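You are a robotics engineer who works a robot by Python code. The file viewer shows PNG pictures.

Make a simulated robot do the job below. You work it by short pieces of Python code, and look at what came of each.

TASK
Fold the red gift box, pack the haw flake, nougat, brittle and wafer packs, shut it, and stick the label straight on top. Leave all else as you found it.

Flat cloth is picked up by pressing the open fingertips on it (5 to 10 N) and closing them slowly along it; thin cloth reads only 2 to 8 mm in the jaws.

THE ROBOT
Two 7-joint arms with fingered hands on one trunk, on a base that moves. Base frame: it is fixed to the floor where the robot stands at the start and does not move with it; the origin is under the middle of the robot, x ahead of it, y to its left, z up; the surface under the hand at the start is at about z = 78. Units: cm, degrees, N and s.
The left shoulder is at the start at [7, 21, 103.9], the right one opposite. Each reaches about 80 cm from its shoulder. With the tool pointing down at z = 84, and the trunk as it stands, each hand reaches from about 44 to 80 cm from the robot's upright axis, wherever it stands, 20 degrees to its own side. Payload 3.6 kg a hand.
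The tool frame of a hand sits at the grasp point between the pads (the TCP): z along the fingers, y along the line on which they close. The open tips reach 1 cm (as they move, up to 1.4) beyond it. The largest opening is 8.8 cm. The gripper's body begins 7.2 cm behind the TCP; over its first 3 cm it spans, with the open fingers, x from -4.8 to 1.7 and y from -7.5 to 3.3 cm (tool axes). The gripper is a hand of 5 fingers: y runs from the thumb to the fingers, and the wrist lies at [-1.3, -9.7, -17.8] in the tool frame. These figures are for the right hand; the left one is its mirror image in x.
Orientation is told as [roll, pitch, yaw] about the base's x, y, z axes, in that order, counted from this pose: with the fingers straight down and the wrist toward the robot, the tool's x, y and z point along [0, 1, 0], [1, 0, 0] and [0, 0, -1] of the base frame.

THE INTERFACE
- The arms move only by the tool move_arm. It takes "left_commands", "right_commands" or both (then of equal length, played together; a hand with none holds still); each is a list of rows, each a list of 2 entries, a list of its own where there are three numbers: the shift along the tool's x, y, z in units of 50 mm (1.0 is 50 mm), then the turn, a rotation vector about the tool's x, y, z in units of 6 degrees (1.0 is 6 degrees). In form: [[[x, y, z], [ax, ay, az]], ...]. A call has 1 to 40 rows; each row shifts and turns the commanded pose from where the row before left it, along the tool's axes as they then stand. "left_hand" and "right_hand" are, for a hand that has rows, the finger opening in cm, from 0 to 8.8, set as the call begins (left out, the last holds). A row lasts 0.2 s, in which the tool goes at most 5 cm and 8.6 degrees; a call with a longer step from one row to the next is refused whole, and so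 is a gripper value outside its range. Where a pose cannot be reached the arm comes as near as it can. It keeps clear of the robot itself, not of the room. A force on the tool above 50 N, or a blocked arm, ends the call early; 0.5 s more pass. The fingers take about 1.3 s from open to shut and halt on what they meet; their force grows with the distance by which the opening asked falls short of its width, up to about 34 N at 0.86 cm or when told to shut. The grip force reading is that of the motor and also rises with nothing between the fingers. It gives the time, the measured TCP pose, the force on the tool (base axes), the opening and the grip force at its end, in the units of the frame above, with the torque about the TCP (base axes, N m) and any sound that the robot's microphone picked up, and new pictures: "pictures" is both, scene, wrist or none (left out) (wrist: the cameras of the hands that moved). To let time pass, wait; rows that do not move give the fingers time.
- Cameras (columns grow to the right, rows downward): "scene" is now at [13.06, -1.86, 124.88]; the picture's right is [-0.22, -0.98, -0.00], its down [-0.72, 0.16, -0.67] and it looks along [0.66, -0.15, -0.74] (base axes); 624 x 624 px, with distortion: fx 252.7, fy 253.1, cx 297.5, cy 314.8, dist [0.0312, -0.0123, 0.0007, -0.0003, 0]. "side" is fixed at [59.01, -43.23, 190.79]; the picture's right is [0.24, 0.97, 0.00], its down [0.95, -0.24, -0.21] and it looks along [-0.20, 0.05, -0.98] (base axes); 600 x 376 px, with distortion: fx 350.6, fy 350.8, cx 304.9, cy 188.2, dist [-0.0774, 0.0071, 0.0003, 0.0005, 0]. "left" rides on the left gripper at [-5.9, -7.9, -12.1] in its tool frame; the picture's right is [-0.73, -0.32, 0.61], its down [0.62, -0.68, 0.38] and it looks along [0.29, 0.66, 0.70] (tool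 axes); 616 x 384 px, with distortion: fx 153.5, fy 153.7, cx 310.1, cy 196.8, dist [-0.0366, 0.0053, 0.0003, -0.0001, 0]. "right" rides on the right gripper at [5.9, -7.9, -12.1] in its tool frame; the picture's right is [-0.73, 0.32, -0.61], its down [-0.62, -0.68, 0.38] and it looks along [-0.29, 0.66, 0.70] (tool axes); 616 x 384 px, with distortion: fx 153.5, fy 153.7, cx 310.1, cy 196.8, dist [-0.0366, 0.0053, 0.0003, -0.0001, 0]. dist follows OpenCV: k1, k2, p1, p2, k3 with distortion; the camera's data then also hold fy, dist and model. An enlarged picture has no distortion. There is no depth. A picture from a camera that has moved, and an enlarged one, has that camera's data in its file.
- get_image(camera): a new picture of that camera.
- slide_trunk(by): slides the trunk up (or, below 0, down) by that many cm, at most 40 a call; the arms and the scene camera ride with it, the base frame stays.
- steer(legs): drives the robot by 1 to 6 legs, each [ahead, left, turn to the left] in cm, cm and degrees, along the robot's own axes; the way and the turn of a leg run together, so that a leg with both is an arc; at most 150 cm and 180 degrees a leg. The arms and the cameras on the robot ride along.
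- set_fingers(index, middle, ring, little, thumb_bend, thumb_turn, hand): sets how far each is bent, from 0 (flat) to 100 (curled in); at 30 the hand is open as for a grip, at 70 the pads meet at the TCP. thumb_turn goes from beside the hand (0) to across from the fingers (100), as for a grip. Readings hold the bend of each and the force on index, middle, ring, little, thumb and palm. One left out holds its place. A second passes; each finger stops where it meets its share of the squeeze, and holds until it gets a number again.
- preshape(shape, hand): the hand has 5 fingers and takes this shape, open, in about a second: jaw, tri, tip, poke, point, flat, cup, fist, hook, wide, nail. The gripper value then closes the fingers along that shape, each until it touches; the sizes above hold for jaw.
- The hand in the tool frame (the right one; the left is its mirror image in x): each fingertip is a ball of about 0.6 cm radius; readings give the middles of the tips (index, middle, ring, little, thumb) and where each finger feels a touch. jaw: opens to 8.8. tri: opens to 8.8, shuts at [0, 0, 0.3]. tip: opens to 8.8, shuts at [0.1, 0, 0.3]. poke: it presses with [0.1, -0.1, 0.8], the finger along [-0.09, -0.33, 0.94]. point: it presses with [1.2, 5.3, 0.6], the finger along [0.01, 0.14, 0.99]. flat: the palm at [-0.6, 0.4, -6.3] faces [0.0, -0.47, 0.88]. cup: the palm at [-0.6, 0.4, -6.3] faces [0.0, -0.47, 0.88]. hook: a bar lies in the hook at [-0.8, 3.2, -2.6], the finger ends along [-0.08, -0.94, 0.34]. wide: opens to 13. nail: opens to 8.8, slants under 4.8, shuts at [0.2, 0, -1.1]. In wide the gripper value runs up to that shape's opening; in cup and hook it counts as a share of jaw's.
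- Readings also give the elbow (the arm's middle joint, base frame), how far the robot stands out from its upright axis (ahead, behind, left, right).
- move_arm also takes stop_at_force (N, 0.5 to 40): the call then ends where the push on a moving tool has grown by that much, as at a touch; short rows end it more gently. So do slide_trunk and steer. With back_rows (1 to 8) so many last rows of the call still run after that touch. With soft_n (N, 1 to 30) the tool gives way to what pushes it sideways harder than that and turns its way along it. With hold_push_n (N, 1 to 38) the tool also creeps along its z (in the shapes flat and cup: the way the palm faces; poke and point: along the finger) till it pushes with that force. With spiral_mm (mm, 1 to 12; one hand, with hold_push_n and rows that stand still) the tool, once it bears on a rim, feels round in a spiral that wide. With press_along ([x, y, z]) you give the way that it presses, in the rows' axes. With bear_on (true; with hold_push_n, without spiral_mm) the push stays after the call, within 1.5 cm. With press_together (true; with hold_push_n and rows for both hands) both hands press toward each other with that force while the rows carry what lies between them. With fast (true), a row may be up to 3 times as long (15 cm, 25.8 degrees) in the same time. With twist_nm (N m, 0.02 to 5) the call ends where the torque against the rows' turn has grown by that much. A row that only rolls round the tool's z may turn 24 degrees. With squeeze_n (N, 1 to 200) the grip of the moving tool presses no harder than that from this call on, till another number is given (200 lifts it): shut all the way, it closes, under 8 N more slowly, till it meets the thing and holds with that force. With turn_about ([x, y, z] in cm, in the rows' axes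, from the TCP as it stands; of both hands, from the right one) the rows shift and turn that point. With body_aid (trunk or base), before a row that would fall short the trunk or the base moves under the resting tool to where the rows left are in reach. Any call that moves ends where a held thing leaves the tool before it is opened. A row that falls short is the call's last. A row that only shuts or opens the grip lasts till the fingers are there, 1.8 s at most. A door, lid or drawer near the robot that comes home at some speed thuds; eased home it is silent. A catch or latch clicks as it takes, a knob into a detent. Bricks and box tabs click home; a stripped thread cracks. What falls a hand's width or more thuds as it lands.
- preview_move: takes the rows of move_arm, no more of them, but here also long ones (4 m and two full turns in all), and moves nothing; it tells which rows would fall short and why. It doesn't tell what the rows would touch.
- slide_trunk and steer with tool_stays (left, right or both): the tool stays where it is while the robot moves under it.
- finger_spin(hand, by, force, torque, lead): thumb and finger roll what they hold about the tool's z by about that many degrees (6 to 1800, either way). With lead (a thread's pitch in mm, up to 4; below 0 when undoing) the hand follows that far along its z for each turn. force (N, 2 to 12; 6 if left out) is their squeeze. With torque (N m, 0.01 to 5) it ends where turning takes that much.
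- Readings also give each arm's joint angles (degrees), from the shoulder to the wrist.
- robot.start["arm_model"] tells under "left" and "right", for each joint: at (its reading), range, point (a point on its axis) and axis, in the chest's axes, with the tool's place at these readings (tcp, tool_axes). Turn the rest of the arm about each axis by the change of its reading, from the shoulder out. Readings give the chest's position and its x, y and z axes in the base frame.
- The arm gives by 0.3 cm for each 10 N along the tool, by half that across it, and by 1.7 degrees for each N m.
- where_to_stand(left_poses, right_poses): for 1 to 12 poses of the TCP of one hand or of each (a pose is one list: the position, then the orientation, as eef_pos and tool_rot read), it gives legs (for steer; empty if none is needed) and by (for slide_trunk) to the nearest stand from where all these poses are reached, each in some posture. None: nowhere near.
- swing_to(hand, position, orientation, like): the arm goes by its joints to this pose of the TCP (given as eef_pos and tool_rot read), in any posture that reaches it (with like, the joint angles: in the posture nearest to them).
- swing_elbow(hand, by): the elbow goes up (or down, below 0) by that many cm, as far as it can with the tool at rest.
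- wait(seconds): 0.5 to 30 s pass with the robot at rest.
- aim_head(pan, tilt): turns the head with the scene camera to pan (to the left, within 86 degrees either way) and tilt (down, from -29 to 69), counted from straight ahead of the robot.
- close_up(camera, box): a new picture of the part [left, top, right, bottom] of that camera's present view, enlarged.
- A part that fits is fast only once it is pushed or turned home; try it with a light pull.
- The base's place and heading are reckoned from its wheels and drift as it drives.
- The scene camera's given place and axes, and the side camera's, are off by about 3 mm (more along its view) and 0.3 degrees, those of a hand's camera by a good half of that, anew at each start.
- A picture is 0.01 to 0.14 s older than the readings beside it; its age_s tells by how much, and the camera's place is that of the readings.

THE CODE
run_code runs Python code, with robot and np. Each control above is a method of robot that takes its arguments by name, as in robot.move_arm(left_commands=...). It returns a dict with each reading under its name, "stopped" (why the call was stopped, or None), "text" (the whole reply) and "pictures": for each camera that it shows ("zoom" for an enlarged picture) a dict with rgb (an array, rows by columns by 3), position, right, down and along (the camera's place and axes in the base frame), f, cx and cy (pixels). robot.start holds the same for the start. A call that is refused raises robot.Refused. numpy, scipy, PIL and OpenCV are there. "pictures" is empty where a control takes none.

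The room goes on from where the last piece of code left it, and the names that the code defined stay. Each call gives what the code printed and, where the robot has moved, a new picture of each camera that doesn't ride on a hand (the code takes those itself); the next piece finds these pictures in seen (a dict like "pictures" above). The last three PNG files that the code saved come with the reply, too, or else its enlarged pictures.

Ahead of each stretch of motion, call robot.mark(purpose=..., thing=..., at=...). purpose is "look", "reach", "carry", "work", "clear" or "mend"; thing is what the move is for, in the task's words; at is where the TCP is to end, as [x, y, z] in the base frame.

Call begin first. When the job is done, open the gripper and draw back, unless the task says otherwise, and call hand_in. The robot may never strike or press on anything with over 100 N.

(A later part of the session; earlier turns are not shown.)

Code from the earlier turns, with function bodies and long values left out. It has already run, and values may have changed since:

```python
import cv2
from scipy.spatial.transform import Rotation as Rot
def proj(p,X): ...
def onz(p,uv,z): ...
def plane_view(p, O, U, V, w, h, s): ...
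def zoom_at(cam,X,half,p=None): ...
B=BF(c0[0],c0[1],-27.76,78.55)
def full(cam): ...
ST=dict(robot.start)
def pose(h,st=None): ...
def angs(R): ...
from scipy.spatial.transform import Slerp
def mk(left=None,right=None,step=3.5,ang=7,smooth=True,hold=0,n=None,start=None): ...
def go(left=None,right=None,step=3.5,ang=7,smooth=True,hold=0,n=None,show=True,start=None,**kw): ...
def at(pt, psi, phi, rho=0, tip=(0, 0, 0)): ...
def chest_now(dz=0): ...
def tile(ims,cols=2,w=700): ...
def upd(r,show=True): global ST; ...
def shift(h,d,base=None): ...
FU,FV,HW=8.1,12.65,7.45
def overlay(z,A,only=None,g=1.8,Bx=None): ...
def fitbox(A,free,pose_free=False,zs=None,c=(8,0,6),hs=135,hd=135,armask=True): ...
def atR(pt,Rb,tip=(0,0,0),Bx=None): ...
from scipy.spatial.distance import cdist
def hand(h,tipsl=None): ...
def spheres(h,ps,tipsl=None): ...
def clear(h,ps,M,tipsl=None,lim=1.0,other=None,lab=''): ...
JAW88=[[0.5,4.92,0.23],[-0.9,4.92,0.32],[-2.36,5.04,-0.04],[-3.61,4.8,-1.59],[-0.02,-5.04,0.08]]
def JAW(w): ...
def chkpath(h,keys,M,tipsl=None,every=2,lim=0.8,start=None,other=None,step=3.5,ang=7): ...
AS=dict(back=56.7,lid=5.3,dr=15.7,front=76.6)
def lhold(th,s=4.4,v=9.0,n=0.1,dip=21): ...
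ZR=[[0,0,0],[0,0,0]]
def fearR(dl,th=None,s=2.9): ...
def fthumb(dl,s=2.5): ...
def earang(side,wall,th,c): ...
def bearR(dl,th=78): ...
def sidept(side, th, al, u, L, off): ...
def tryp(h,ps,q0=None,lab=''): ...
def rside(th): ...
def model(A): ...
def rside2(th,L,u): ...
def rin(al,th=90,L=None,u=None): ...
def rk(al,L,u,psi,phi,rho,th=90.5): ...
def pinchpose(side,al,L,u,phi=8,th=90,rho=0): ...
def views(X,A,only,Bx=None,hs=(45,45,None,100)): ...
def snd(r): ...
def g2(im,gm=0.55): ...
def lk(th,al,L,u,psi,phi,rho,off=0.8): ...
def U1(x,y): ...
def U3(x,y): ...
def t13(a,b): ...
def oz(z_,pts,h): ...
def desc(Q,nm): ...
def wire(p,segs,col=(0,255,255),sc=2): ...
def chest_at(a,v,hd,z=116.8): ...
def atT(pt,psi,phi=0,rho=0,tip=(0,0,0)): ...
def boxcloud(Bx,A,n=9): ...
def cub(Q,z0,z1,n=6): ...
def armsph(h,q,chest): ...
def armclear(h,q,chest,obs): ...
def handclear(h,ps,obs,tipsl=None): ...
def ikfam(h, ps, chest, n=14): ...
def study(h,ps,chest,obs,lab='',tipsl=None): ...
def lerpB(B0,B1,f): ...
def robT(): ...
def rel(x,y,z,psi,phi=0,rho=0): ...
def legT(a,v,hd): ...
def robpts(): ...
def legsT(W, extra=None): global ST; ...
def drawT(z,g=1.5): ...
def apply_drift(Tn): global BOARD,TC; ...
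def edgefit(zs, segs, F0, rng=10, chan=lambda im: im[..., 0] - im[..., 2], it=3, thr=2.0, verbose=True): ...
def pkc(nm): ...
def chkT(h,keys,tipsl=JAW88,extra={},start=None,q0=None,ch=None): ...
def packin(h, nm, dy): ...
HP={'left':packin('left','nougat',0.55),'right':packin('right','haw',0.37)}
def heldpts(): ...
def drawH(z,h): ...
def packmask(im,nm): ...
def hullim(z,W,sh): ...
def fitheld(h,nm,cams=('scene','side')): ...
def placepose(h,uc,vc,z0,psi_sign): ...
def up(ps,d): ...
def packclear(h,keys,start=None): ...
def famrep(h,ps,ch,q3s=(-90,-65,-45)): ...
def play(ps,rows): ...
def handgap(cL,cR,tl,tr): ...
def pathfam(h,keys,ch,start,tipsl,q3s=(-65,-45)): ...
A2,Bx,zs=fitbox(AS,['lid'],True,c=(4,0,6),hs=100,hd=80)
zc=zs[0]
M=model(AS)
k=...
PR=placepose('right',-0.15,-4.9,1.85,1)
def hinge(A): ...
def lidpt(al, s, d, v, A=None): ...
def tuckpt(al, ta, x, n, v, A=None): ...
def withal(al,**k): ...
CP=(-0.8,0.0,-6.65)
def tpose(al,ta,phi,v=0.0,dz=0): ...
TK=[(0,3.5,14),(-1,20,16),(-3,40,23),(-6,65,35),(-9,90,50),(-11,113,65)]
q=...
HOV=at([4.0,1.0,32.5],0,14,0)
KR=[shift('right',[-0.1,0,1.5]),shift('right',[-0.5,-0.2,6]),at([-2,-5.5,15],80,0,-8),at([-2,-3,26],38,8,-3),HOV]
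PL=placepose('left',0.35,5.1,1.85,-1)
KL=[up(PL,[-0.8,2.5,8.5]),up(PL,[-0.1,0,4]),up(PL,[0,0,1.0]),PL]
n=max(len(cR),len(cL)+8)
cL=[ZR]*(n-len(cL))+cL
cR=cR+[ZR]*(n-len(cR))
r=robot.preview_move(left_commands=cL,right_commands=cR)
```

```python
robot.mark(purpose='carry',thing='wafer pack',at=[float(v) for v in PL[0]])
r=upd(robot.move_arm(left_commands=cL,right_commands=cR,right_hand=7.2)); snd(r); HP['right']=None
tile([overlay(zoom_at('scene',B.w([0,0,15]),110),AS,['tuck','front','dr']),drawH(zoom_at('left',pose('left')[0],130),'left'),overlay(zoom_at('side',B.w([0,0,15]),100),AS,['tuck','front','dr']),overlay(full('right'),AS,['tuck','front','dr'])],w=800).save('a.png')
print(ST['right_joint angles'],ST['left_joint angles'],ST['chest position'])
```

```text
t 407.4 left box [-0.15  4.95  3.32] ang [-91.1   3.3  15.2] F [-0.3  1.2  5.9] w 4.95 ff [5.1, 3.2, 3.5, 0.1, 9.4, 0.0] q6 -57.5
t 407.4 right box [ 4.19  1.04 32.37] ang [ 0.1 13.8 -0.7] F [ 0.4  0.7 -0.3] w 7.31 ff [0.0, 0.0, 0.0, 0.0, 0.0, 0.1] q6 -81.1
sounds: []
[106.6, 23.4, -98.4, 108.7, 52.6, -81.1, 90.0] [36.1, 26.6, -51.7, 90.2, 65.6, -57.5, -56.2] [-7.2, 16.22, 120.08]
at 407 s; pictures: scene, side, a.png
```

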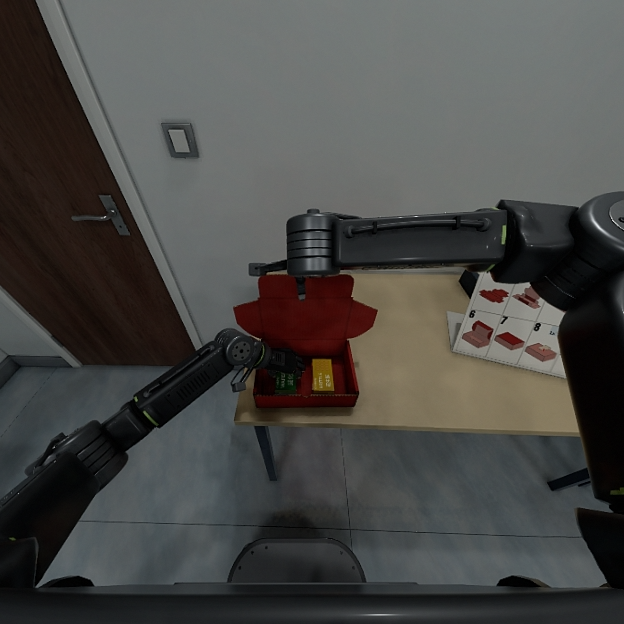

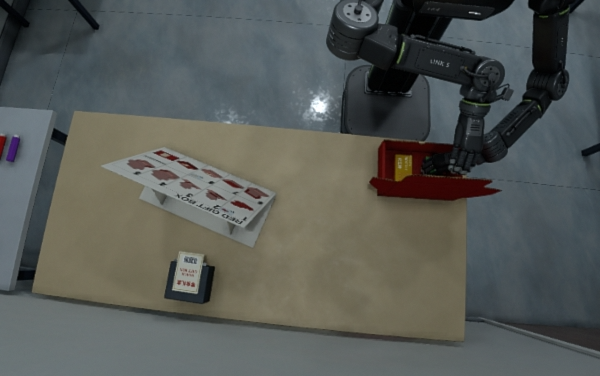

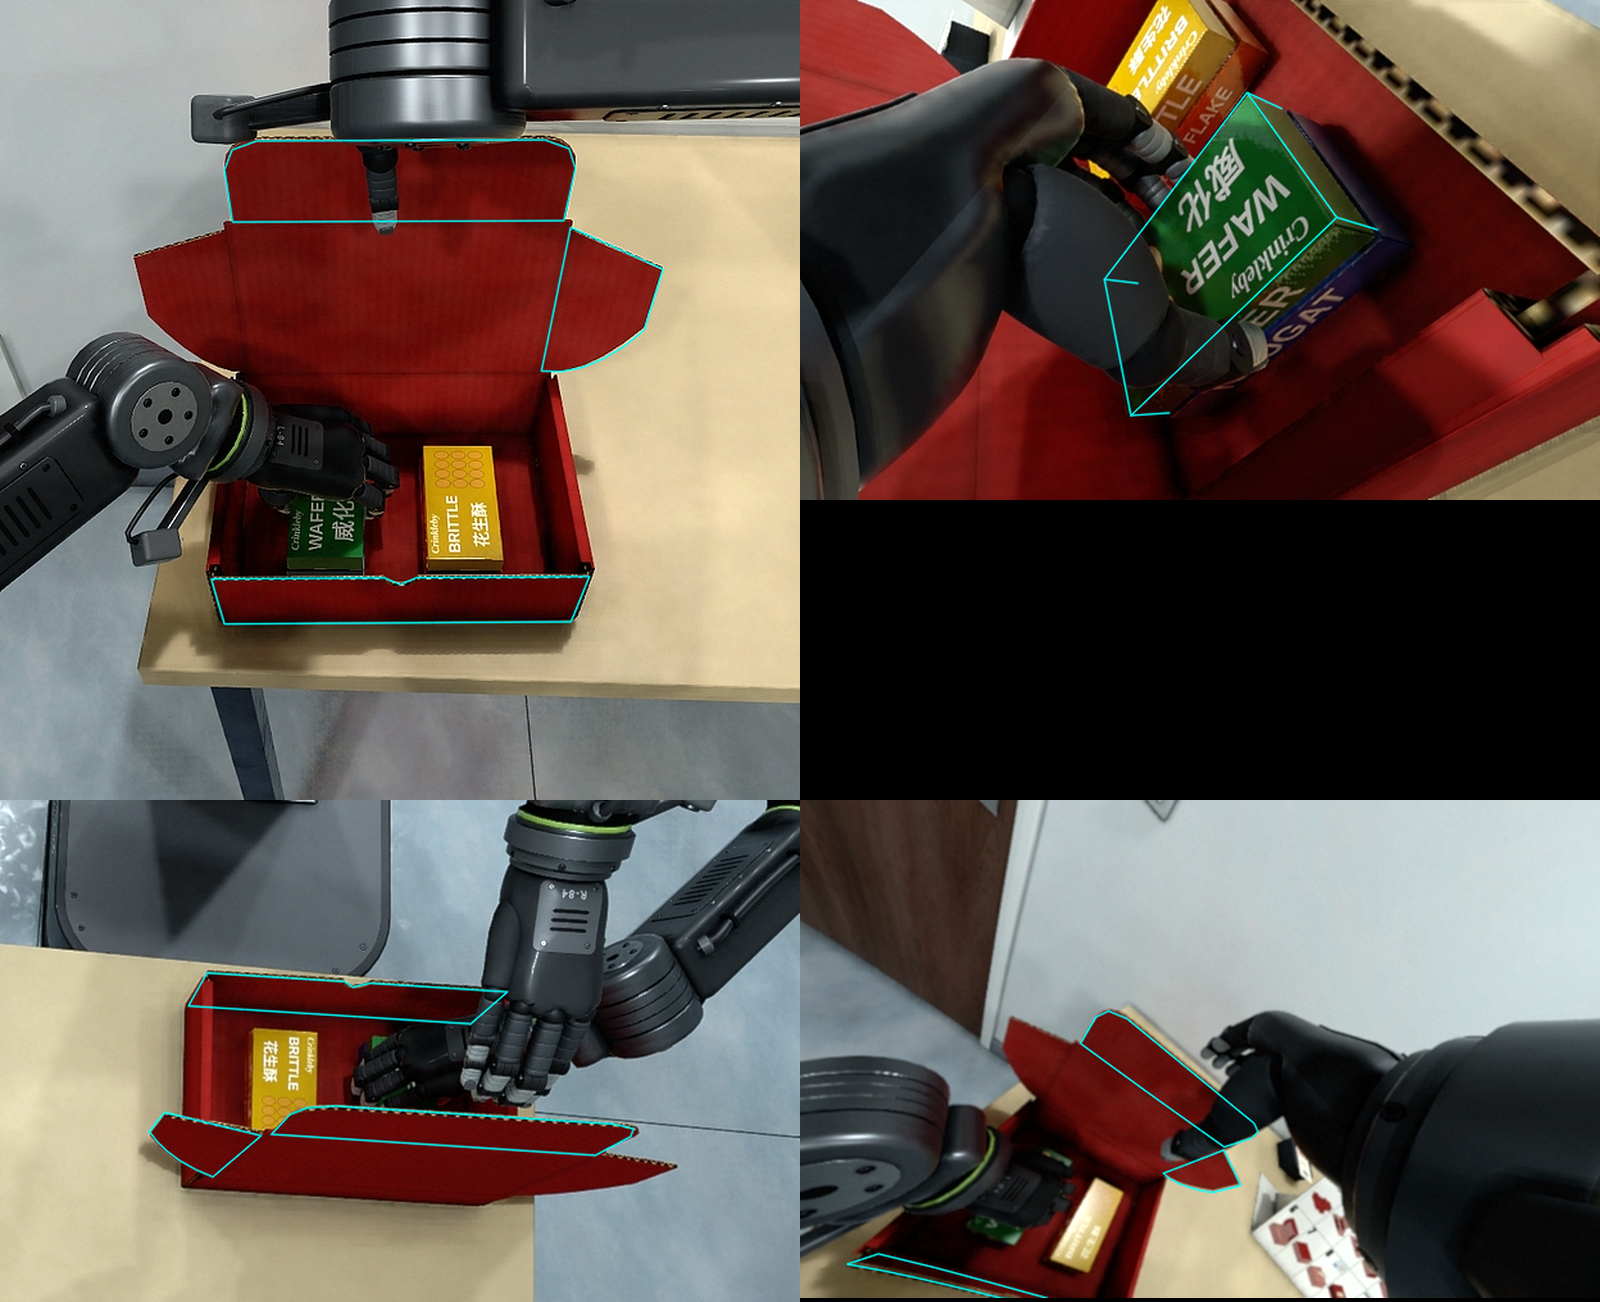

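```python
def Rhs(h,chi,pitch=0,lift=0):
    # handshake: index side up, z inward turned by chi toward the back; pitch about v (like the lid), lift raises the wrist sideways
    s=1 if h=='left' else -1; c=np.radians(chi)
    R=np.array([[0,0,-s],[np.cos(c),s*np.sin(c),0],[np.sin(c),-s*np.cos(c),0]]).T
    return Rot.from_euler('y',-pitch,degrees=True).as_matrix()@Rot.from_euler('x',s*lift,degrees=True).as_matrix()@R
def flappt(h,al,th,d,s,n=0):
    sg=1 if h=='left' else -1; t=np.radians(th); return lidpt(al,s,d*np.sin(t)-n*np.cos(t),sg*(11.6+d*np.cos(t)+n*np.sin(t)))
def fpose(h,al,th,chi,out=0,s=10.5):
    sg=1 if h=='left' else -1; return atR(flappt(h,al,th,6.55,s)+[0,sg*out,0],Rhs(h,chi),(0,0.0,-6.5))
FK=[(0,4,16,12),(0,24,36,16),(0,50,54,26),(0,75,75,39),(0,96,96,52)]
qs={h:ST[h+'_joint angles'] for h in('left','right')}
for al,tl,tr,chi in FK:
    Mx=model(withal(al,tuck=62,dl=tl,dr=tr)); sp={}
    for h,th in(('left',tl),('right',tr)):
        ps=fpose(h,al,th,chi); qs[h]=tryp(h,ps,qs[h],lab=h+str((th,chi))); sp[h]=spheres(h,ps,JAW88)
        if h=='left': clear(h,ps,Mx,JAW88,lim=1.5,lab='     ')
    print('   gap',(cdist(sp['left'][0],sp['right'][0])-sp['left'][1][:,None]-sp['right'][1]).min().round(1))
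FL0=fpose('left',0,4,12,out=9.5); print(B.b(FL0[0]))
KL=[shift('left',[-0.1,0,1.5]),shift('left',[-0.5,0.2,5.5]),at([-1.5,9,13.5],-85,12,12),(B.w([1,19.5,16.5]),Slerp([0,1],Rot.from_matrix([at([0,0,0],-85,12,12)[1],FL0[1]]))(0.55).as_matrix()),FL0]
chkpath('left',KL,M,JAW(7.2),lim=3)
KR=[at([8.2,0.8,29.5],0,14,0),up(tpose(0,3.5,14),[0,0,0.9])]
chkpath('right',KR,M,JAW88,lim=1.5)
cL=[ZR,ZR]+mk(KL,None)['left_commands']; n=len(cL); cR=mk(None,KR,n=n)['right_commands']; print(n,len(cR),handgap(cL,cR,JAW(7.2),JAW88))
r=robot.preview_move(left_commands=cL,right_commands=cR); print(r['text'].split('\n')[0])
r=robot.preview_move(**mk(None,KR+[tpose(*k) for k in TK[1:]])); print(r['text'].split('\n')[0])
```

```text
left(4, 12) [ 9.7 11.8 17.9] [ 18.  20. -16.  86.  98. -28.  18.] e0.00 m43
      palm-dl -0.3, thumb1-dl 0.5, little1-dl 1.5
right(16, 12) [  8.3 -11.5  17.9] [ 50.  51. -79.  87.  56.  22.  99.] e0.00 m57
   gap 19.6
left(24, 16) [ 7.9 11.3 17.9] [ 13.  21. -17.  93.  87. -22.  28.] e0.00 m44
      palm-dl -0.3, thumb1-dl 0.5, little1-dl 1.5
right(36, 16) [  6.7 -10.7  17.9] [ 38.  51. -66.  94.  69.  16.  80.] e0.00 m50
   gap 17.6
left(50, 26) [ 6.6 10.  17.9] [  9.  20. -21. 102.  34. -12.  78.] e0.00 m42
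      palm-dl -0.3, thumb1-dl 0.5, little1-dl 1.4, index1-dl 1.4, index3-lid 1.5, index3-dl 1.5
right(54, 26) [ 6.3 -9.6 17.9] [ 32.  49. -60. 101. 113.  21.  30.] e0.00 m43
   gap 13.5
left(75, 39) [ 6.5  8.2 17.9] [  3.   5. -17. 105. -13. -17. 108.] e0.00 m28
      palm-dl -0.3, little3-dl 0.2, little3-lid 0.2, index2-lid 0.3, index2-dl 0.3, ring2-dl 0.3, ring3-dl 0.3, ring2-lid 0.3, ring3-lid 0.3
right(75, 39) [ 6.5 -8.2 17.9] [ 30.  43. -62. 105. 129.  40.   9.] e0.00 m35
   gap 8.5
left(96, 52) [ 7.4  6.9 17.9] [  3.  -5. -20. 102. -54. -24. 138.] e0.00 m18
      index2-lid -0.6, index2-dl -0.6, little3-lid -0.5, little3-dl -0.5, middle2-lid -0.5, middle2-dl -0.5, ring2-dl -0.4, ring2-lid -0.4, palm-dl -0.3
right(96, 52) [ 7.4 -6.9 17.9] [ 14.  22. -39. 104. 128.  42. -15.] e0.00 m36
   gap 4.3
[ 9.68 21.28 17.92]
left 23 rows; near: {'ebl': (2.5, 'thumb3', '1/23'), 'efl': (2.2, 'thumb2', '1/23'), 'ol': (2.4, 'thumb2', '1/23'), 'il': (1.8, 'thumb2', '1/23'), 'dl': (0.6, 'index3', '18/23')}
right 4 rows; near: {'tuck': (0.4, 'palm', '4/4')}
25 25 [11.8, 11.8, 10.9, 9.8, 10.1, 9.6, 10.7, 11.8, 12.7, 13.3, 14.1, 14.8, 15.4, 16.0, 16.5, 16.9, 17.2, 17.6, 18.1, 18.7, 19.3, 19.7, 19.2, 18.8, 18.6]
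every row is in reach
right hand would fall short: row 10, 11, 12 (row 10: joint 3, 6 at its end (1 is at the shoulder); short by 0.7 cm and 6.0 degrees; another posture of the arm reaches the last pose; with body_aid the robot looks for a place from which the rows are in reach)
at 407 s; pictures: scene, side
```

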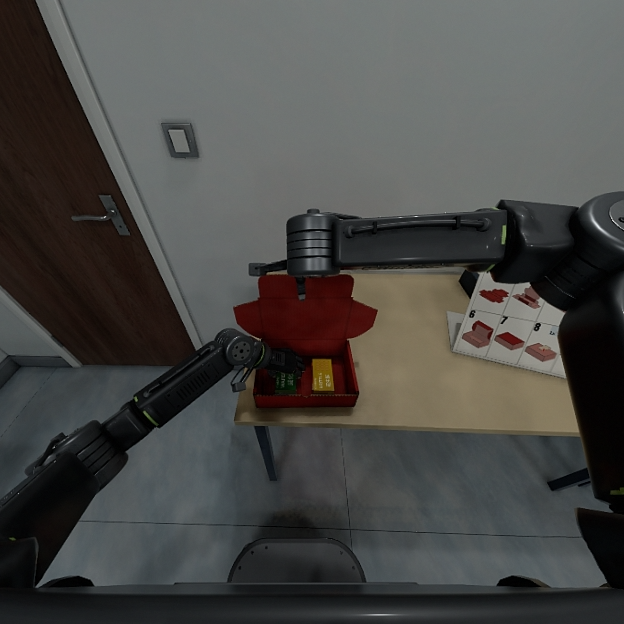

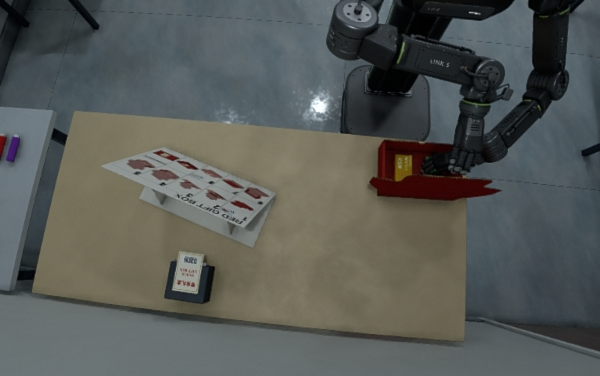

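```python
def tpose(al,ta,phi,v=0.0,psi=0,rho=0): return at(tuckpt(al,ta,6.9,0,v),psi,phi,rho,CP)
for v,psi,rho in[(-4,0,0),(-6,0,0),(-5,6,0),(-6,10,0),(-5,0,8),(-6,6,6)]:
    KR=[at([8.2,v/2+0.8,29.5],psi/2,16,rho/2),up(tpose(0,3.5,16,v,psi,rho),[0,0,0.9])]
    r=robot.preview_move(**mk(None,KR+[tpose(*k,v,psi,rho) for k in TK[1:]])); print(v,psi,rho,r['text'].split('\n')[0][:170])
for k in (TK[0],TK[3],TK[5]):
    print(k,[(int(q[0]),int(q[1]),int(q[2]),int(q[5]),B.b(armsph('right',q,chest_now())[0][6]).round(0).tolist()) for q,m in ikfam('right',tpose(*k,-5),chest_now(),7)])
print(B.b(ST['right_elbow']))
```

```text
-4 0 0 every row is in reach
-6 0 0 every row is in reach
-5 6 0 every row is in reach
-6 10 0 every row is in reach
-5 0 8 every row is in reach
-6 6 6 every row is in reach
(0, 3.5, 14) [(100, 27, -110, -64, [-16.0, -31.0, 46.0]), (85, 30, -90, -73, [-16.0, -32.0, 40.0]), (69, 27, -70, -80, [-17.0, -31.0, 33.0])]
(-6, 65, 35) [(88, 30, -109, -76, [-17.0, -32.0, 40.0]), (71, 33, -90, -77, [-19.0, -33.0, 33.0]), (54, 30, -70, -76, [-21.0, -32.0, 26.0]), (37, 22, -49, -72, [-25.0, -28.0, 20.0]), (23, 5, -29, -66, [-30.0, -20.0, 15.0]), (13, -21, -10, -54, [-35.0, -7.0, 15.0])]
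(-11, 113, 65) [(54, 28, -89, -73, [-21.0, -31.0, 26.0]), (40, 26, -69, -62, [-25.0, -30.0, 21.0]), (25, 18, -49, -48, [-30.0, -26.0, 16.0]), (14, 4, -30, -30, [-34.0, -20.0, 13.0]), (7, -14, -10, -8, [-38.0, -10.0, 13.0])]
[-15.88 -28.4   49.89]
at 407 s; pictures: scene, side
```

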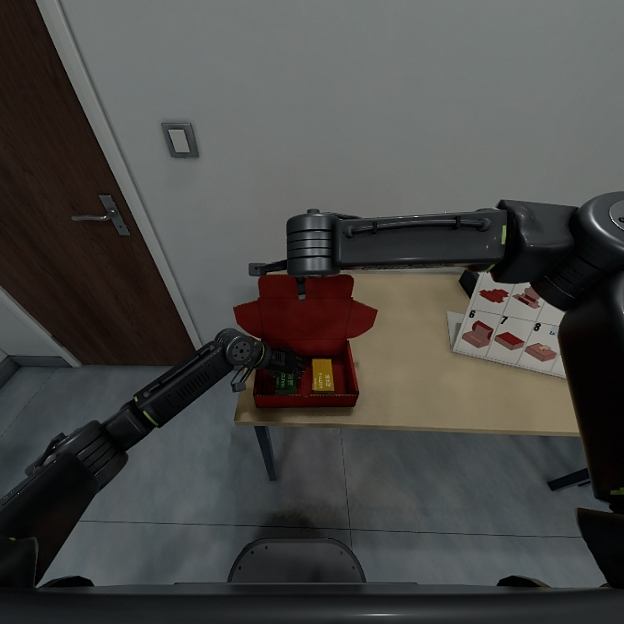

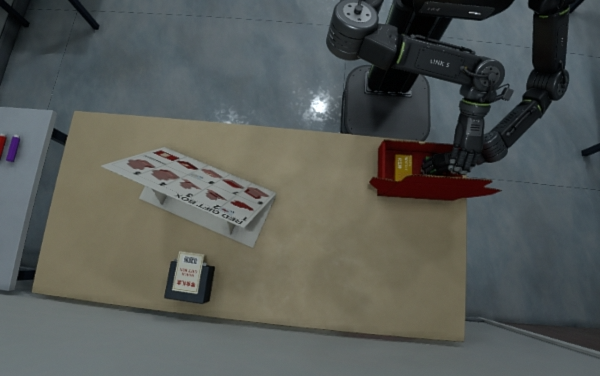

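```python
FL0=fpose('left',0,4,12,out=10)
def mix(Ra,Rb_,t): return Slerp([0,1],Rot.from_matrix([Ra,Rb_]))(t).as_matrix()
R1=at([0,0,0],-85,12,12)[1]
KL=[shift('left',[-0.1,0,1.5]),shift('left',[-0.5,0.2,5.5]),at([-1.5,9,13.5],-85,12,12),(B.w([0,21.5,16.5]),mix(R1,FL0[1],0.55)),FL0]
chkpath('left',KL,M,JAW(7.2),lim=3)
KR=[at([8.2,-1.7,29.8],0,16,0),up(tpose(0,3.5,16,-5),[0,0,0.9])]
chkpath('right',KR,M,JAW88,lim=1.5)
cL=[ZR,ZR]+mk(KL,None)['left_commands']; cR=mk(None,KR,step=1.2)['right_commands']; cR=[ZR]*(len(cL)-len(cR))+cR; print(len(cL),min(handgap(cL,cR,JAW(7.2),JAW88)))
r=robot.preview_move(left_commands=cL,right_commands=cR); print(r['text'].split('\n')[0])
if 'every row' in r['text']:
    robot.mark(purpose='reach',thing='tuck flap of the red gift box',at=[float(v) for v in KR[-1][0]])
    r=upd(robot.move_arm(left_commands=cL,right_commands=cR,left_hand=7.2,right_hand=8.8)); snd(r); HP['left']=None
    print(ST['right_joint angles'],ST['left_joint angles'])
    def look4(A,only,c=(4,0,15),hs=(90,100,None,None),name='a.png',Bx=None):
        zs=[zoom_at(cm,B.w(c),hf) if hf else full(cm) for cm,hf in zip(('scene','side','right','left'),hs)]
        tile([overlay(z,A,only,Bx=Bx or B,g=1.6) for z in zs],w=800).save(name); return zs
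    zs=look4(AS,['tuck','lid','front','dr','dl'],hs=(100,100,130,None))
```

```text
left 23 rows; near: {'ebl': (2.5, 'thumb3', '1/23'), 'efl': (2.2, 'thumb2', '1/23'), 'ol': (2.4, 'thumb2', '1/23'), 'il': (1.8, 'thumb2', '1/23'), 'dl': (2.6, 'index3', '18/23')}
right 5 rows; near: {'tuck': (0.4, 'palm', '5/5')}
25 9.6
every row is in reach
t 419.2 left box [ 9.87 21.9  17.56] ang [ 12.1  -0.2 -90.2] F [0.1 0.1 0.4] w 7.27 ff [0.0, 0.1, 0.1, 0.0, 0.0, 0.0] q6 -32.0
t 419.2 right box [10.11 -3.97 24.39] ang [ 0.1 16.   0. ] F [0.3 0.4 0.2] w 8.18 ff [0.0, 0.0, 0.0, 0.0, 0.0, 0.0] q6 -64.2
sounds: []
[103.1, 27.7, -111.9, 102.3, 41.5, -64.2, 93.3] [19.0, 34.5, -17.7, 80.0, 126.9, -32.0, 1.0]
at 420 s; pictures: scene, side, a.png
```

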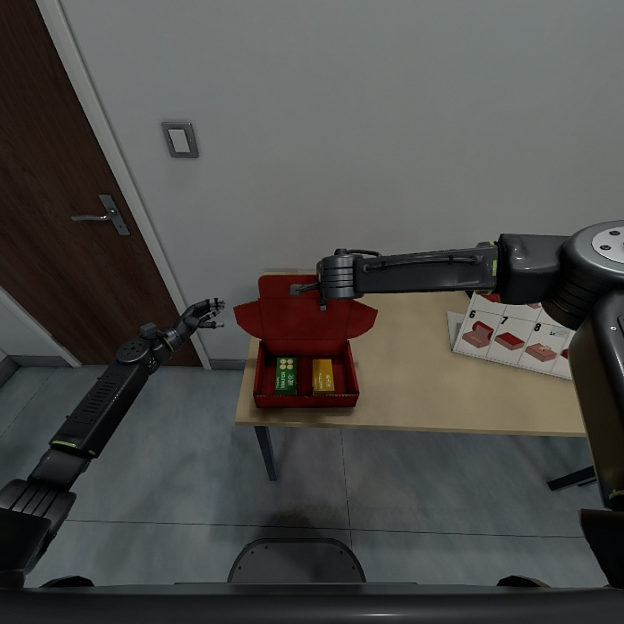

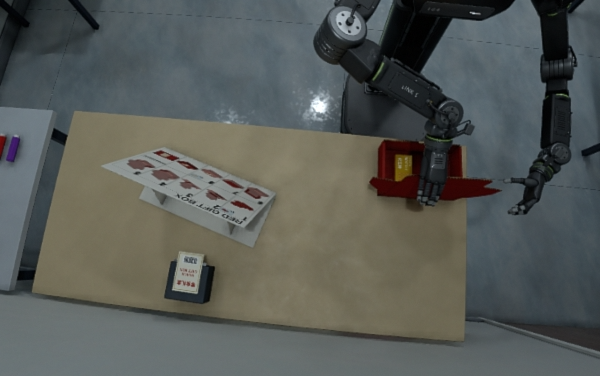

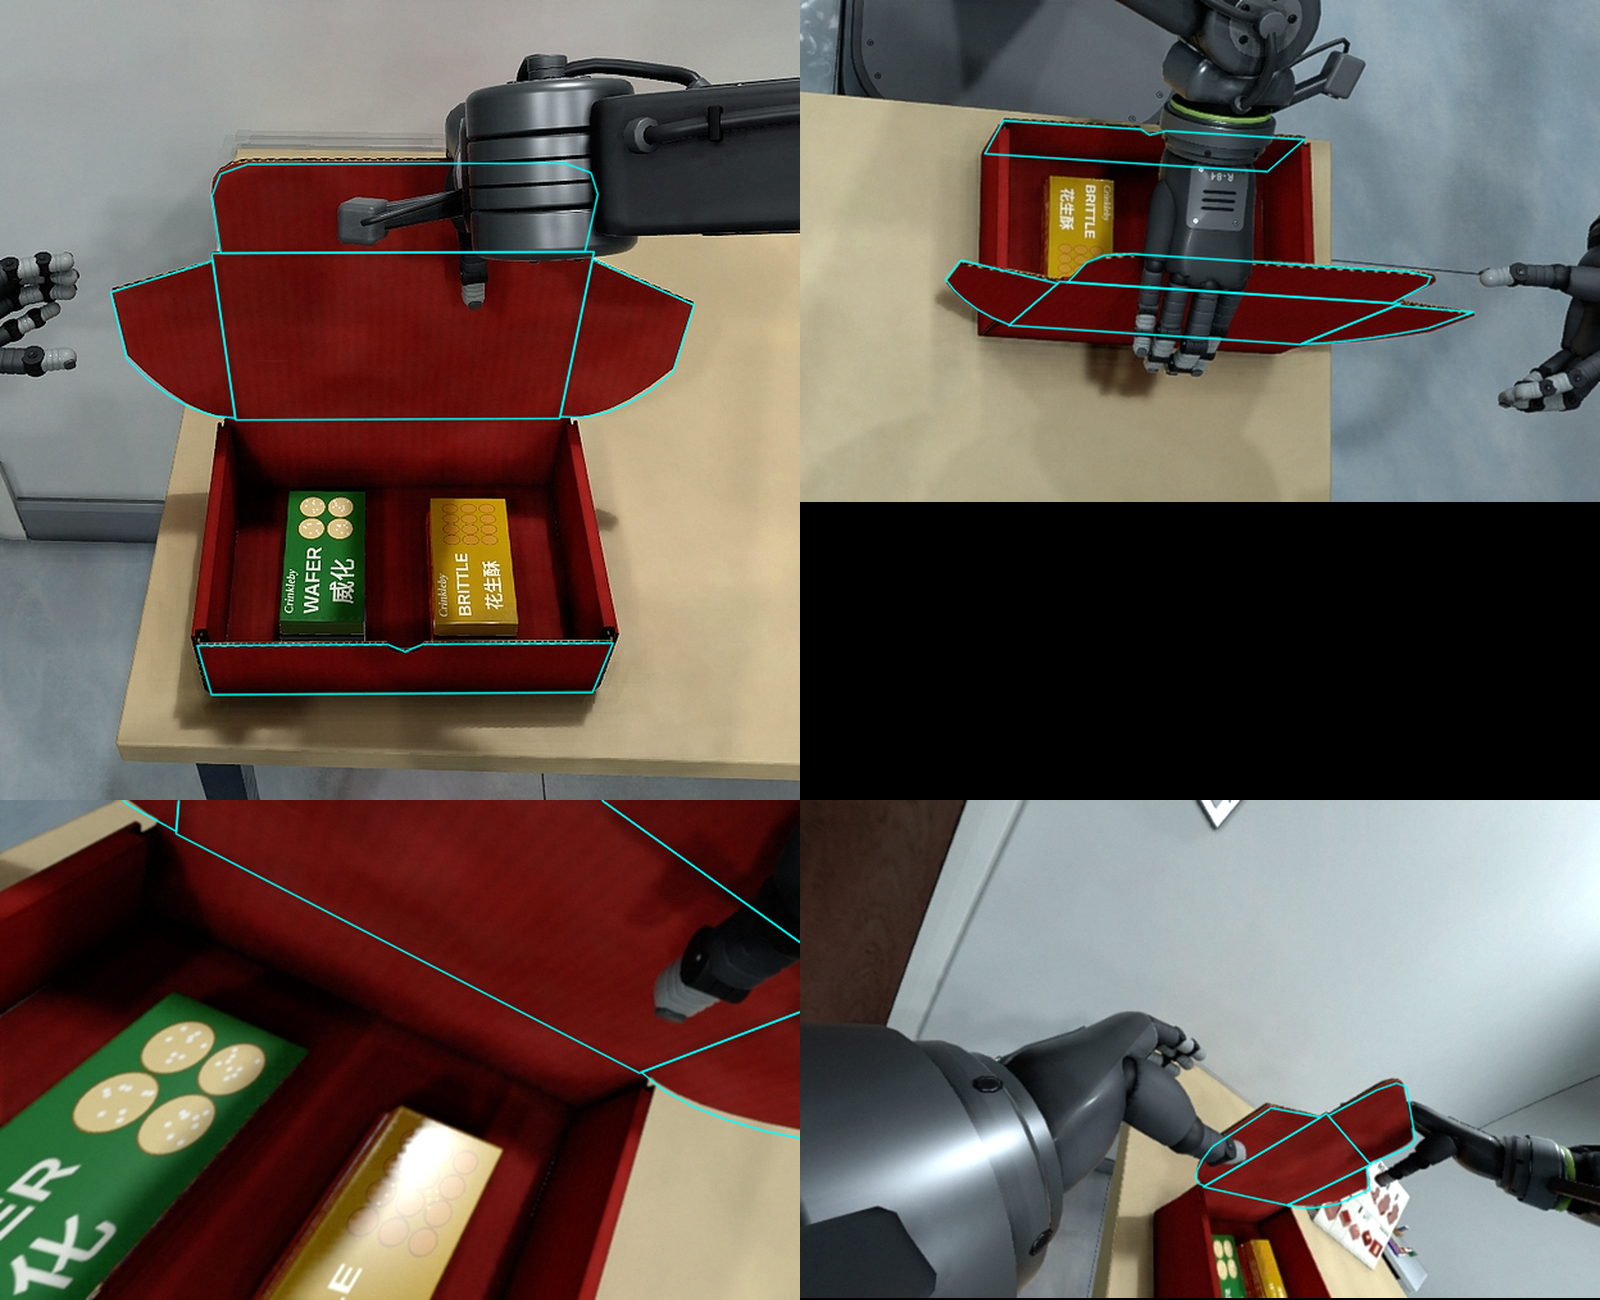

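```python
def drawhand(z,h,im=None,grid=False):
    im=g2(z['rgb']).copy() if im is None else im; p,R=pose(h); S,N=hand(h)
    for s,nm in zip(S,N):
        if nm in('ring0','wrist','cam'): continue
        X=p+R@s[:3]; d=(X-z['position'])@z['along']; q=proj(z,X)[0]
        if d>1 and nm[:5] in('thumb','index','palm'): cv2.circle(im,(int(q[0]),int(q[1])),int(z['f']*s[3]/d),(0,255,255),1,cv2.LINE_AA)
    return im
def toolview(z,h,x=0,y0=-10,y1=9,z0=-14,z1=3,s=40):
    p,R=pose(h); im=g2(plane_view(z,p+R@[x,y0,z0],R[:,1],R[:,2],y1-y0,z1-z0,s)).copy()
    for y in range(y0,y1+1):
        for zz in range(z0,z1+1): cv2.circle(im,((y-y0)*s,(zz-z0)*s),2 if(y%5 or zz%5) else 4,(255,255,0),-1)
    return im
z1=zoom_at('side',pose('left')[0]+pose('left')[1]@[0,0,-5],50); z2=zoom_at('left',B.w([7,-4,29]),50); z3=zoom_at('right',B.w([8,-4,29]),110)
tile([toolview(z1,'left'),drawhand(z1,'left'),overlay(z2,AS,['tuck'],g=2.2),overlay(z3,AS,['tuck'],g=2.2)],w=800).save('a.png')
print(ST['left_fingertips'],ST['right_fingertips'])
```

```text
[[-0.51, 4.13, 0.43], [0.94, 4.14, 0.29], [2.24, 4.25, 0.01], [3.68, 4.19, -1.25], [-0.02, -4.36, 0.18]] [[0.47, 4.93, 0.2], [-0.94, 4.93, 0.3], [-2.39, 5.0, 0.14], [-3.62, 4.74, -1.61], [0.0, -5.02, 0.15]]
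at 423 s; pictures: a.png
```

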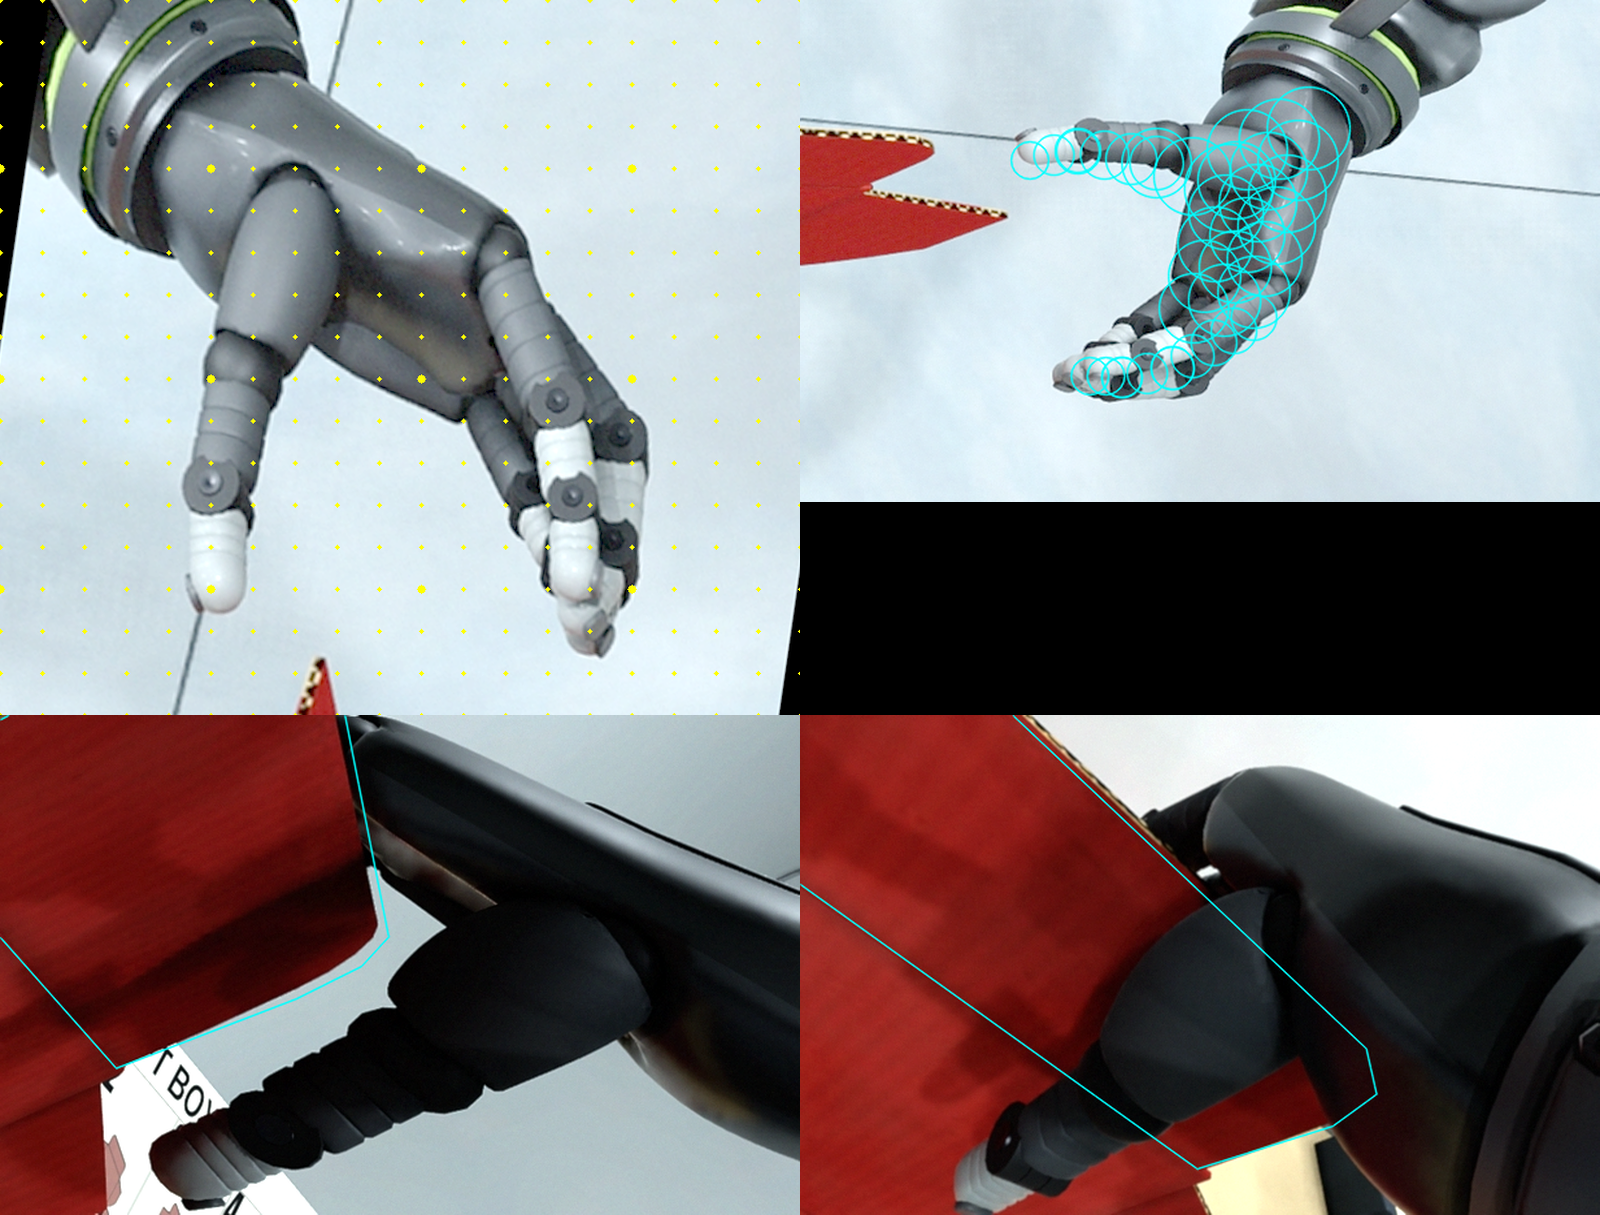

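```python
CP=(-0.8,-0.9,-7.05)
TK=[(1.5,3.5,16),(1,20,18),(-2,50,27),(-5,75,37),(-8,98,48),(-10,118,58)]
KR=[tpose(*k,-5) for k in TK[:3]]; print([B.b(k[0]).round(2).tolist() for k in KR])
r=robot.preview_move(**mk(None,[tpose(*k,-5) for k in TK],step=1.2,ang=4)); print(r['text'].split('\n')[0])
robot.mark(purpose='work',thing='tuck flap of the red gift box',at=[float(v) for v in tpose(*TK[-1],-5)[0]])
r=go(right=KR,step=0.7,ang=3); snd(r); print(ST['right_joint angles'])
A2,Bx,zs=fitbox(withal(-2,tuck=50),['lid','tuck'],True,c=(4,0,14),hs=100,hd=100)
zs=look4(A2,['tuck','lid','front','dr','dl'],Bx=Bx,hs=(100,100,None,110),c=(6,0,22))
```

```text
[[10.58, -4.2, 23.51], [9.07, -4.2, 23.18], [8.21, -4.2, 21.9]]
every row is in reach
t 427.1 right box [ 8.06 -4.17 22.87] ang [ 0.3 26.4 -0.6] F [-2.9 -2.  15.5] w 8.18 ff [0.0, 0.0, 0.0, 0.0, 0.1, 15.7] q6 -71.4
sounds: []
[99.6, 29.0, -115.2, 110.7, 22.8, -71.4, 105.3]
{'lid': 4.1, 'tuck': 37.6} pose shift [ 0.1   0.04 -0.1 ]
at 430 s; pictures: scene, side, a.png
```

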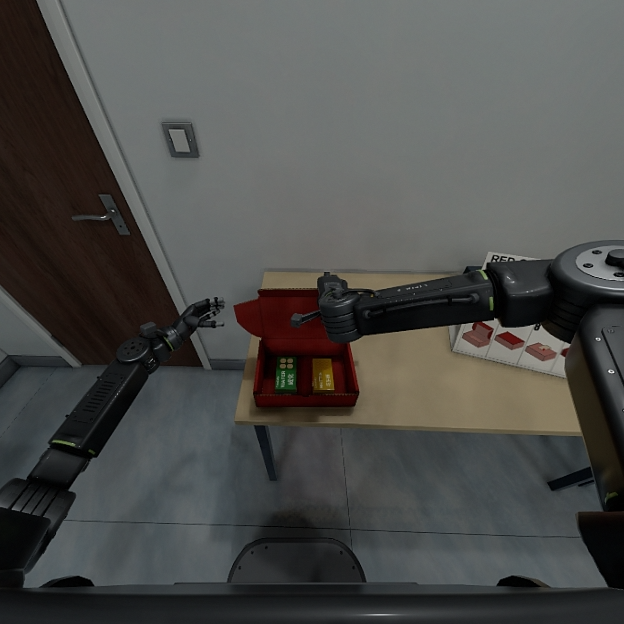

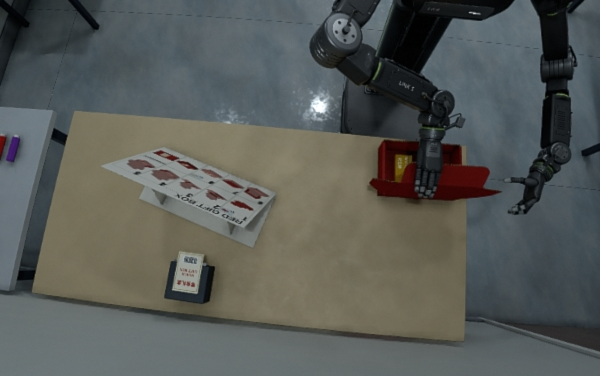

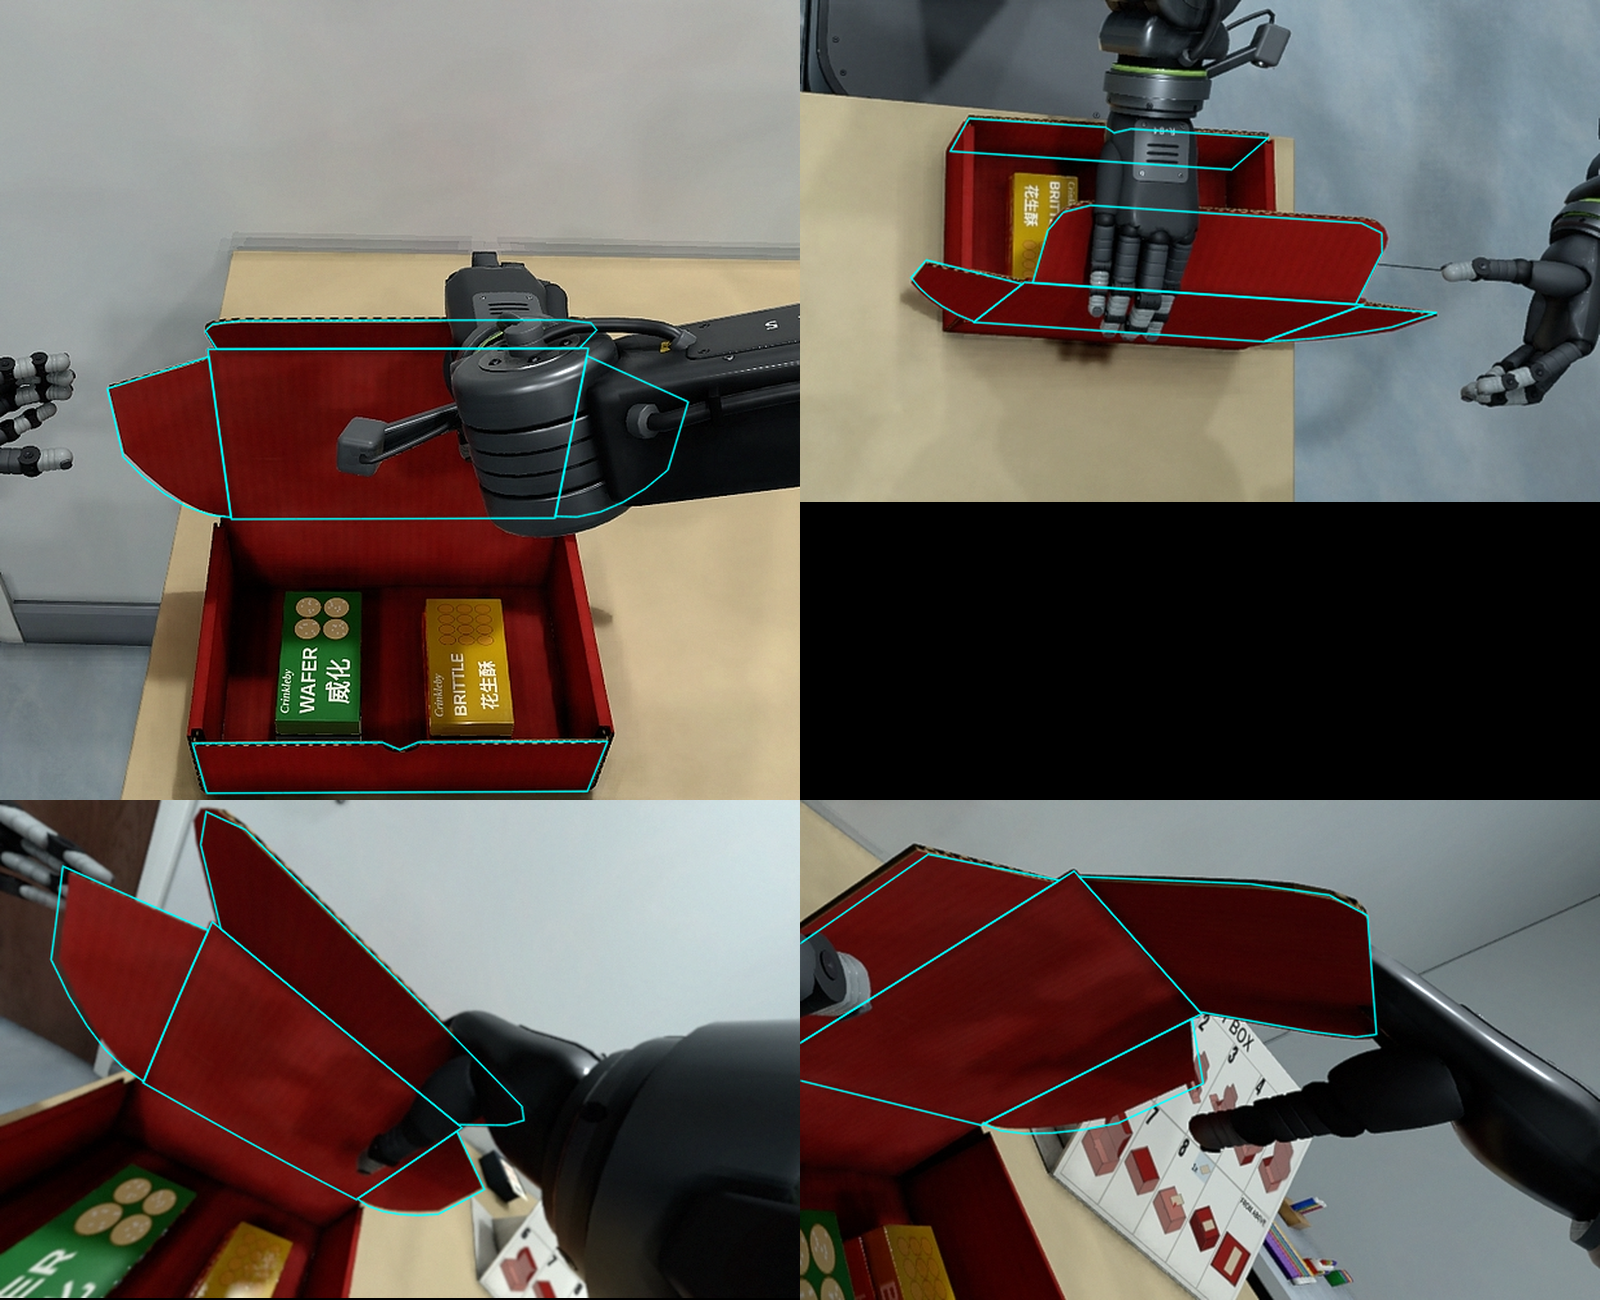

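```python
r=upd(robot.wait(seconds=0.5)); print(r['text'][:1500])
p,R=pose('right'); E=B.w(tuckpt(4.1-5.3,37.6,6.9,0,-5)); print('edge in tool',((E-p)@R).round(2))
F=np.array(ST['right_contact_force']); Tq=np.array(ST['right_torque'])*100; print('F box',(F@B.R).round(1),'line of action pt',((np.cross(F,Tq)/(F@F))@R).round(2),'dir',(F@R/np.linalg.norm(F)).round(2))
```

```text
t 432.3 left box [ 9.67 21.9  17.79] ang [ 12.1  -0.1 -90.2] F [0.4 0.2 0.1] w 7.27 ff [0.0, 0.0, 0.1, 0.0, 0.1, 0.0] q6 -31.7
t 432.3 right box [ 8.18 -4.16 22.41] ang [ 0.1 26.5 -0.3] F [-2.  -0.3  8.2] w 8.18 ff [0.1, 0.0, 0.0, 0.0, 0.1, 8.8] q6 -71.5
time: 432.3
left_eef_pos: [56.31, 16.23, 96.02]
left_tool_rot: [-90.2, 0.1, -5.8]
left_contact_force: [0.4, 0.1, 0.1]
left_mean force: [-0.32, 0.31, 0.21]
left_torque: [0.0, -0.01, -0.02]
left_grip_width: 7.27
left_gripper_force: 0.0
left_shape: jaw
left_bend: [37.0, 37.0, 37.0, 38.0, 37.0, 99.0]
left_finger forces: [0.0, 0.0, 0.1, 0.0, 0.1, 0.0]
left_fingertips: [[-0.51, 4.13, 0.43], [0.94, 4.14, 0.29], [2.24, 4.25, 0.01], [3.68, 4.19, -1.25], [-0.02, -4.36, 0.18]]
left_joint angles: [19.2, 34.8, -18.0, 80.2, 126.7, -31.7, 1.5]
left_elbow: [21.55, 46.89, 96.68]
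right_eef_pos: [46.9, -8.12, 100.64]
right_tool_rot: [-0.3, -26.5, -17.8]
right_contact_force: [-2.0, 0.3, 8.2]
right_mean force: [-1.62, -0.53, 9.15]
right_torque: [-0.13, 0.19, -0.03]
right_grip_width: 8.18
right_gripper_force: 0.0
right_shape: jaw
right_bend: [30.0, 30.0, 30.0, 30.0, 33.0, 98.0]
right_finger forces: [0.1, 0.0, 0.0, 0.0, 0.1, 8.8]
right_fingertips: [[0.47, 4.93, 0.2], [-0.94, 4.93, 0.3], [-2.39, 5.0, 0.14], [-3.51, 4.82, -1.6], [0.0, -5.02, 0.15]]
right_joint angles: [99.2, 29.0, -115.3, 110.8, 21.9, -71.5, 106.0]
right_elbow: [15.21, -26.43, 123.29]
trunk travel left (down, up): [-73.7, 20.3]
robot x, y, heading: [-7.55, 15.9, -17.9]
stands out: [66.1, 26.7, 45.0, 40.5]
chest position: [-7.27, 16.31, 120.17]
chest axes: [[0.9494, -0.3141, -0.0014], [0.3141, 0.9494, -0.0006], [0.0015, 0.0001, 1.0]]
head pan, tilt: [0.1, 45.1]
edge in tool [-0.88 -0.01 -7.05]
F box [-2.  -0.3  8.2] line of action pt [-2.18 -1.65 -0.28] dir [-0.04  0.22 -0.97]
at 432 s; pictures: scene, side
```

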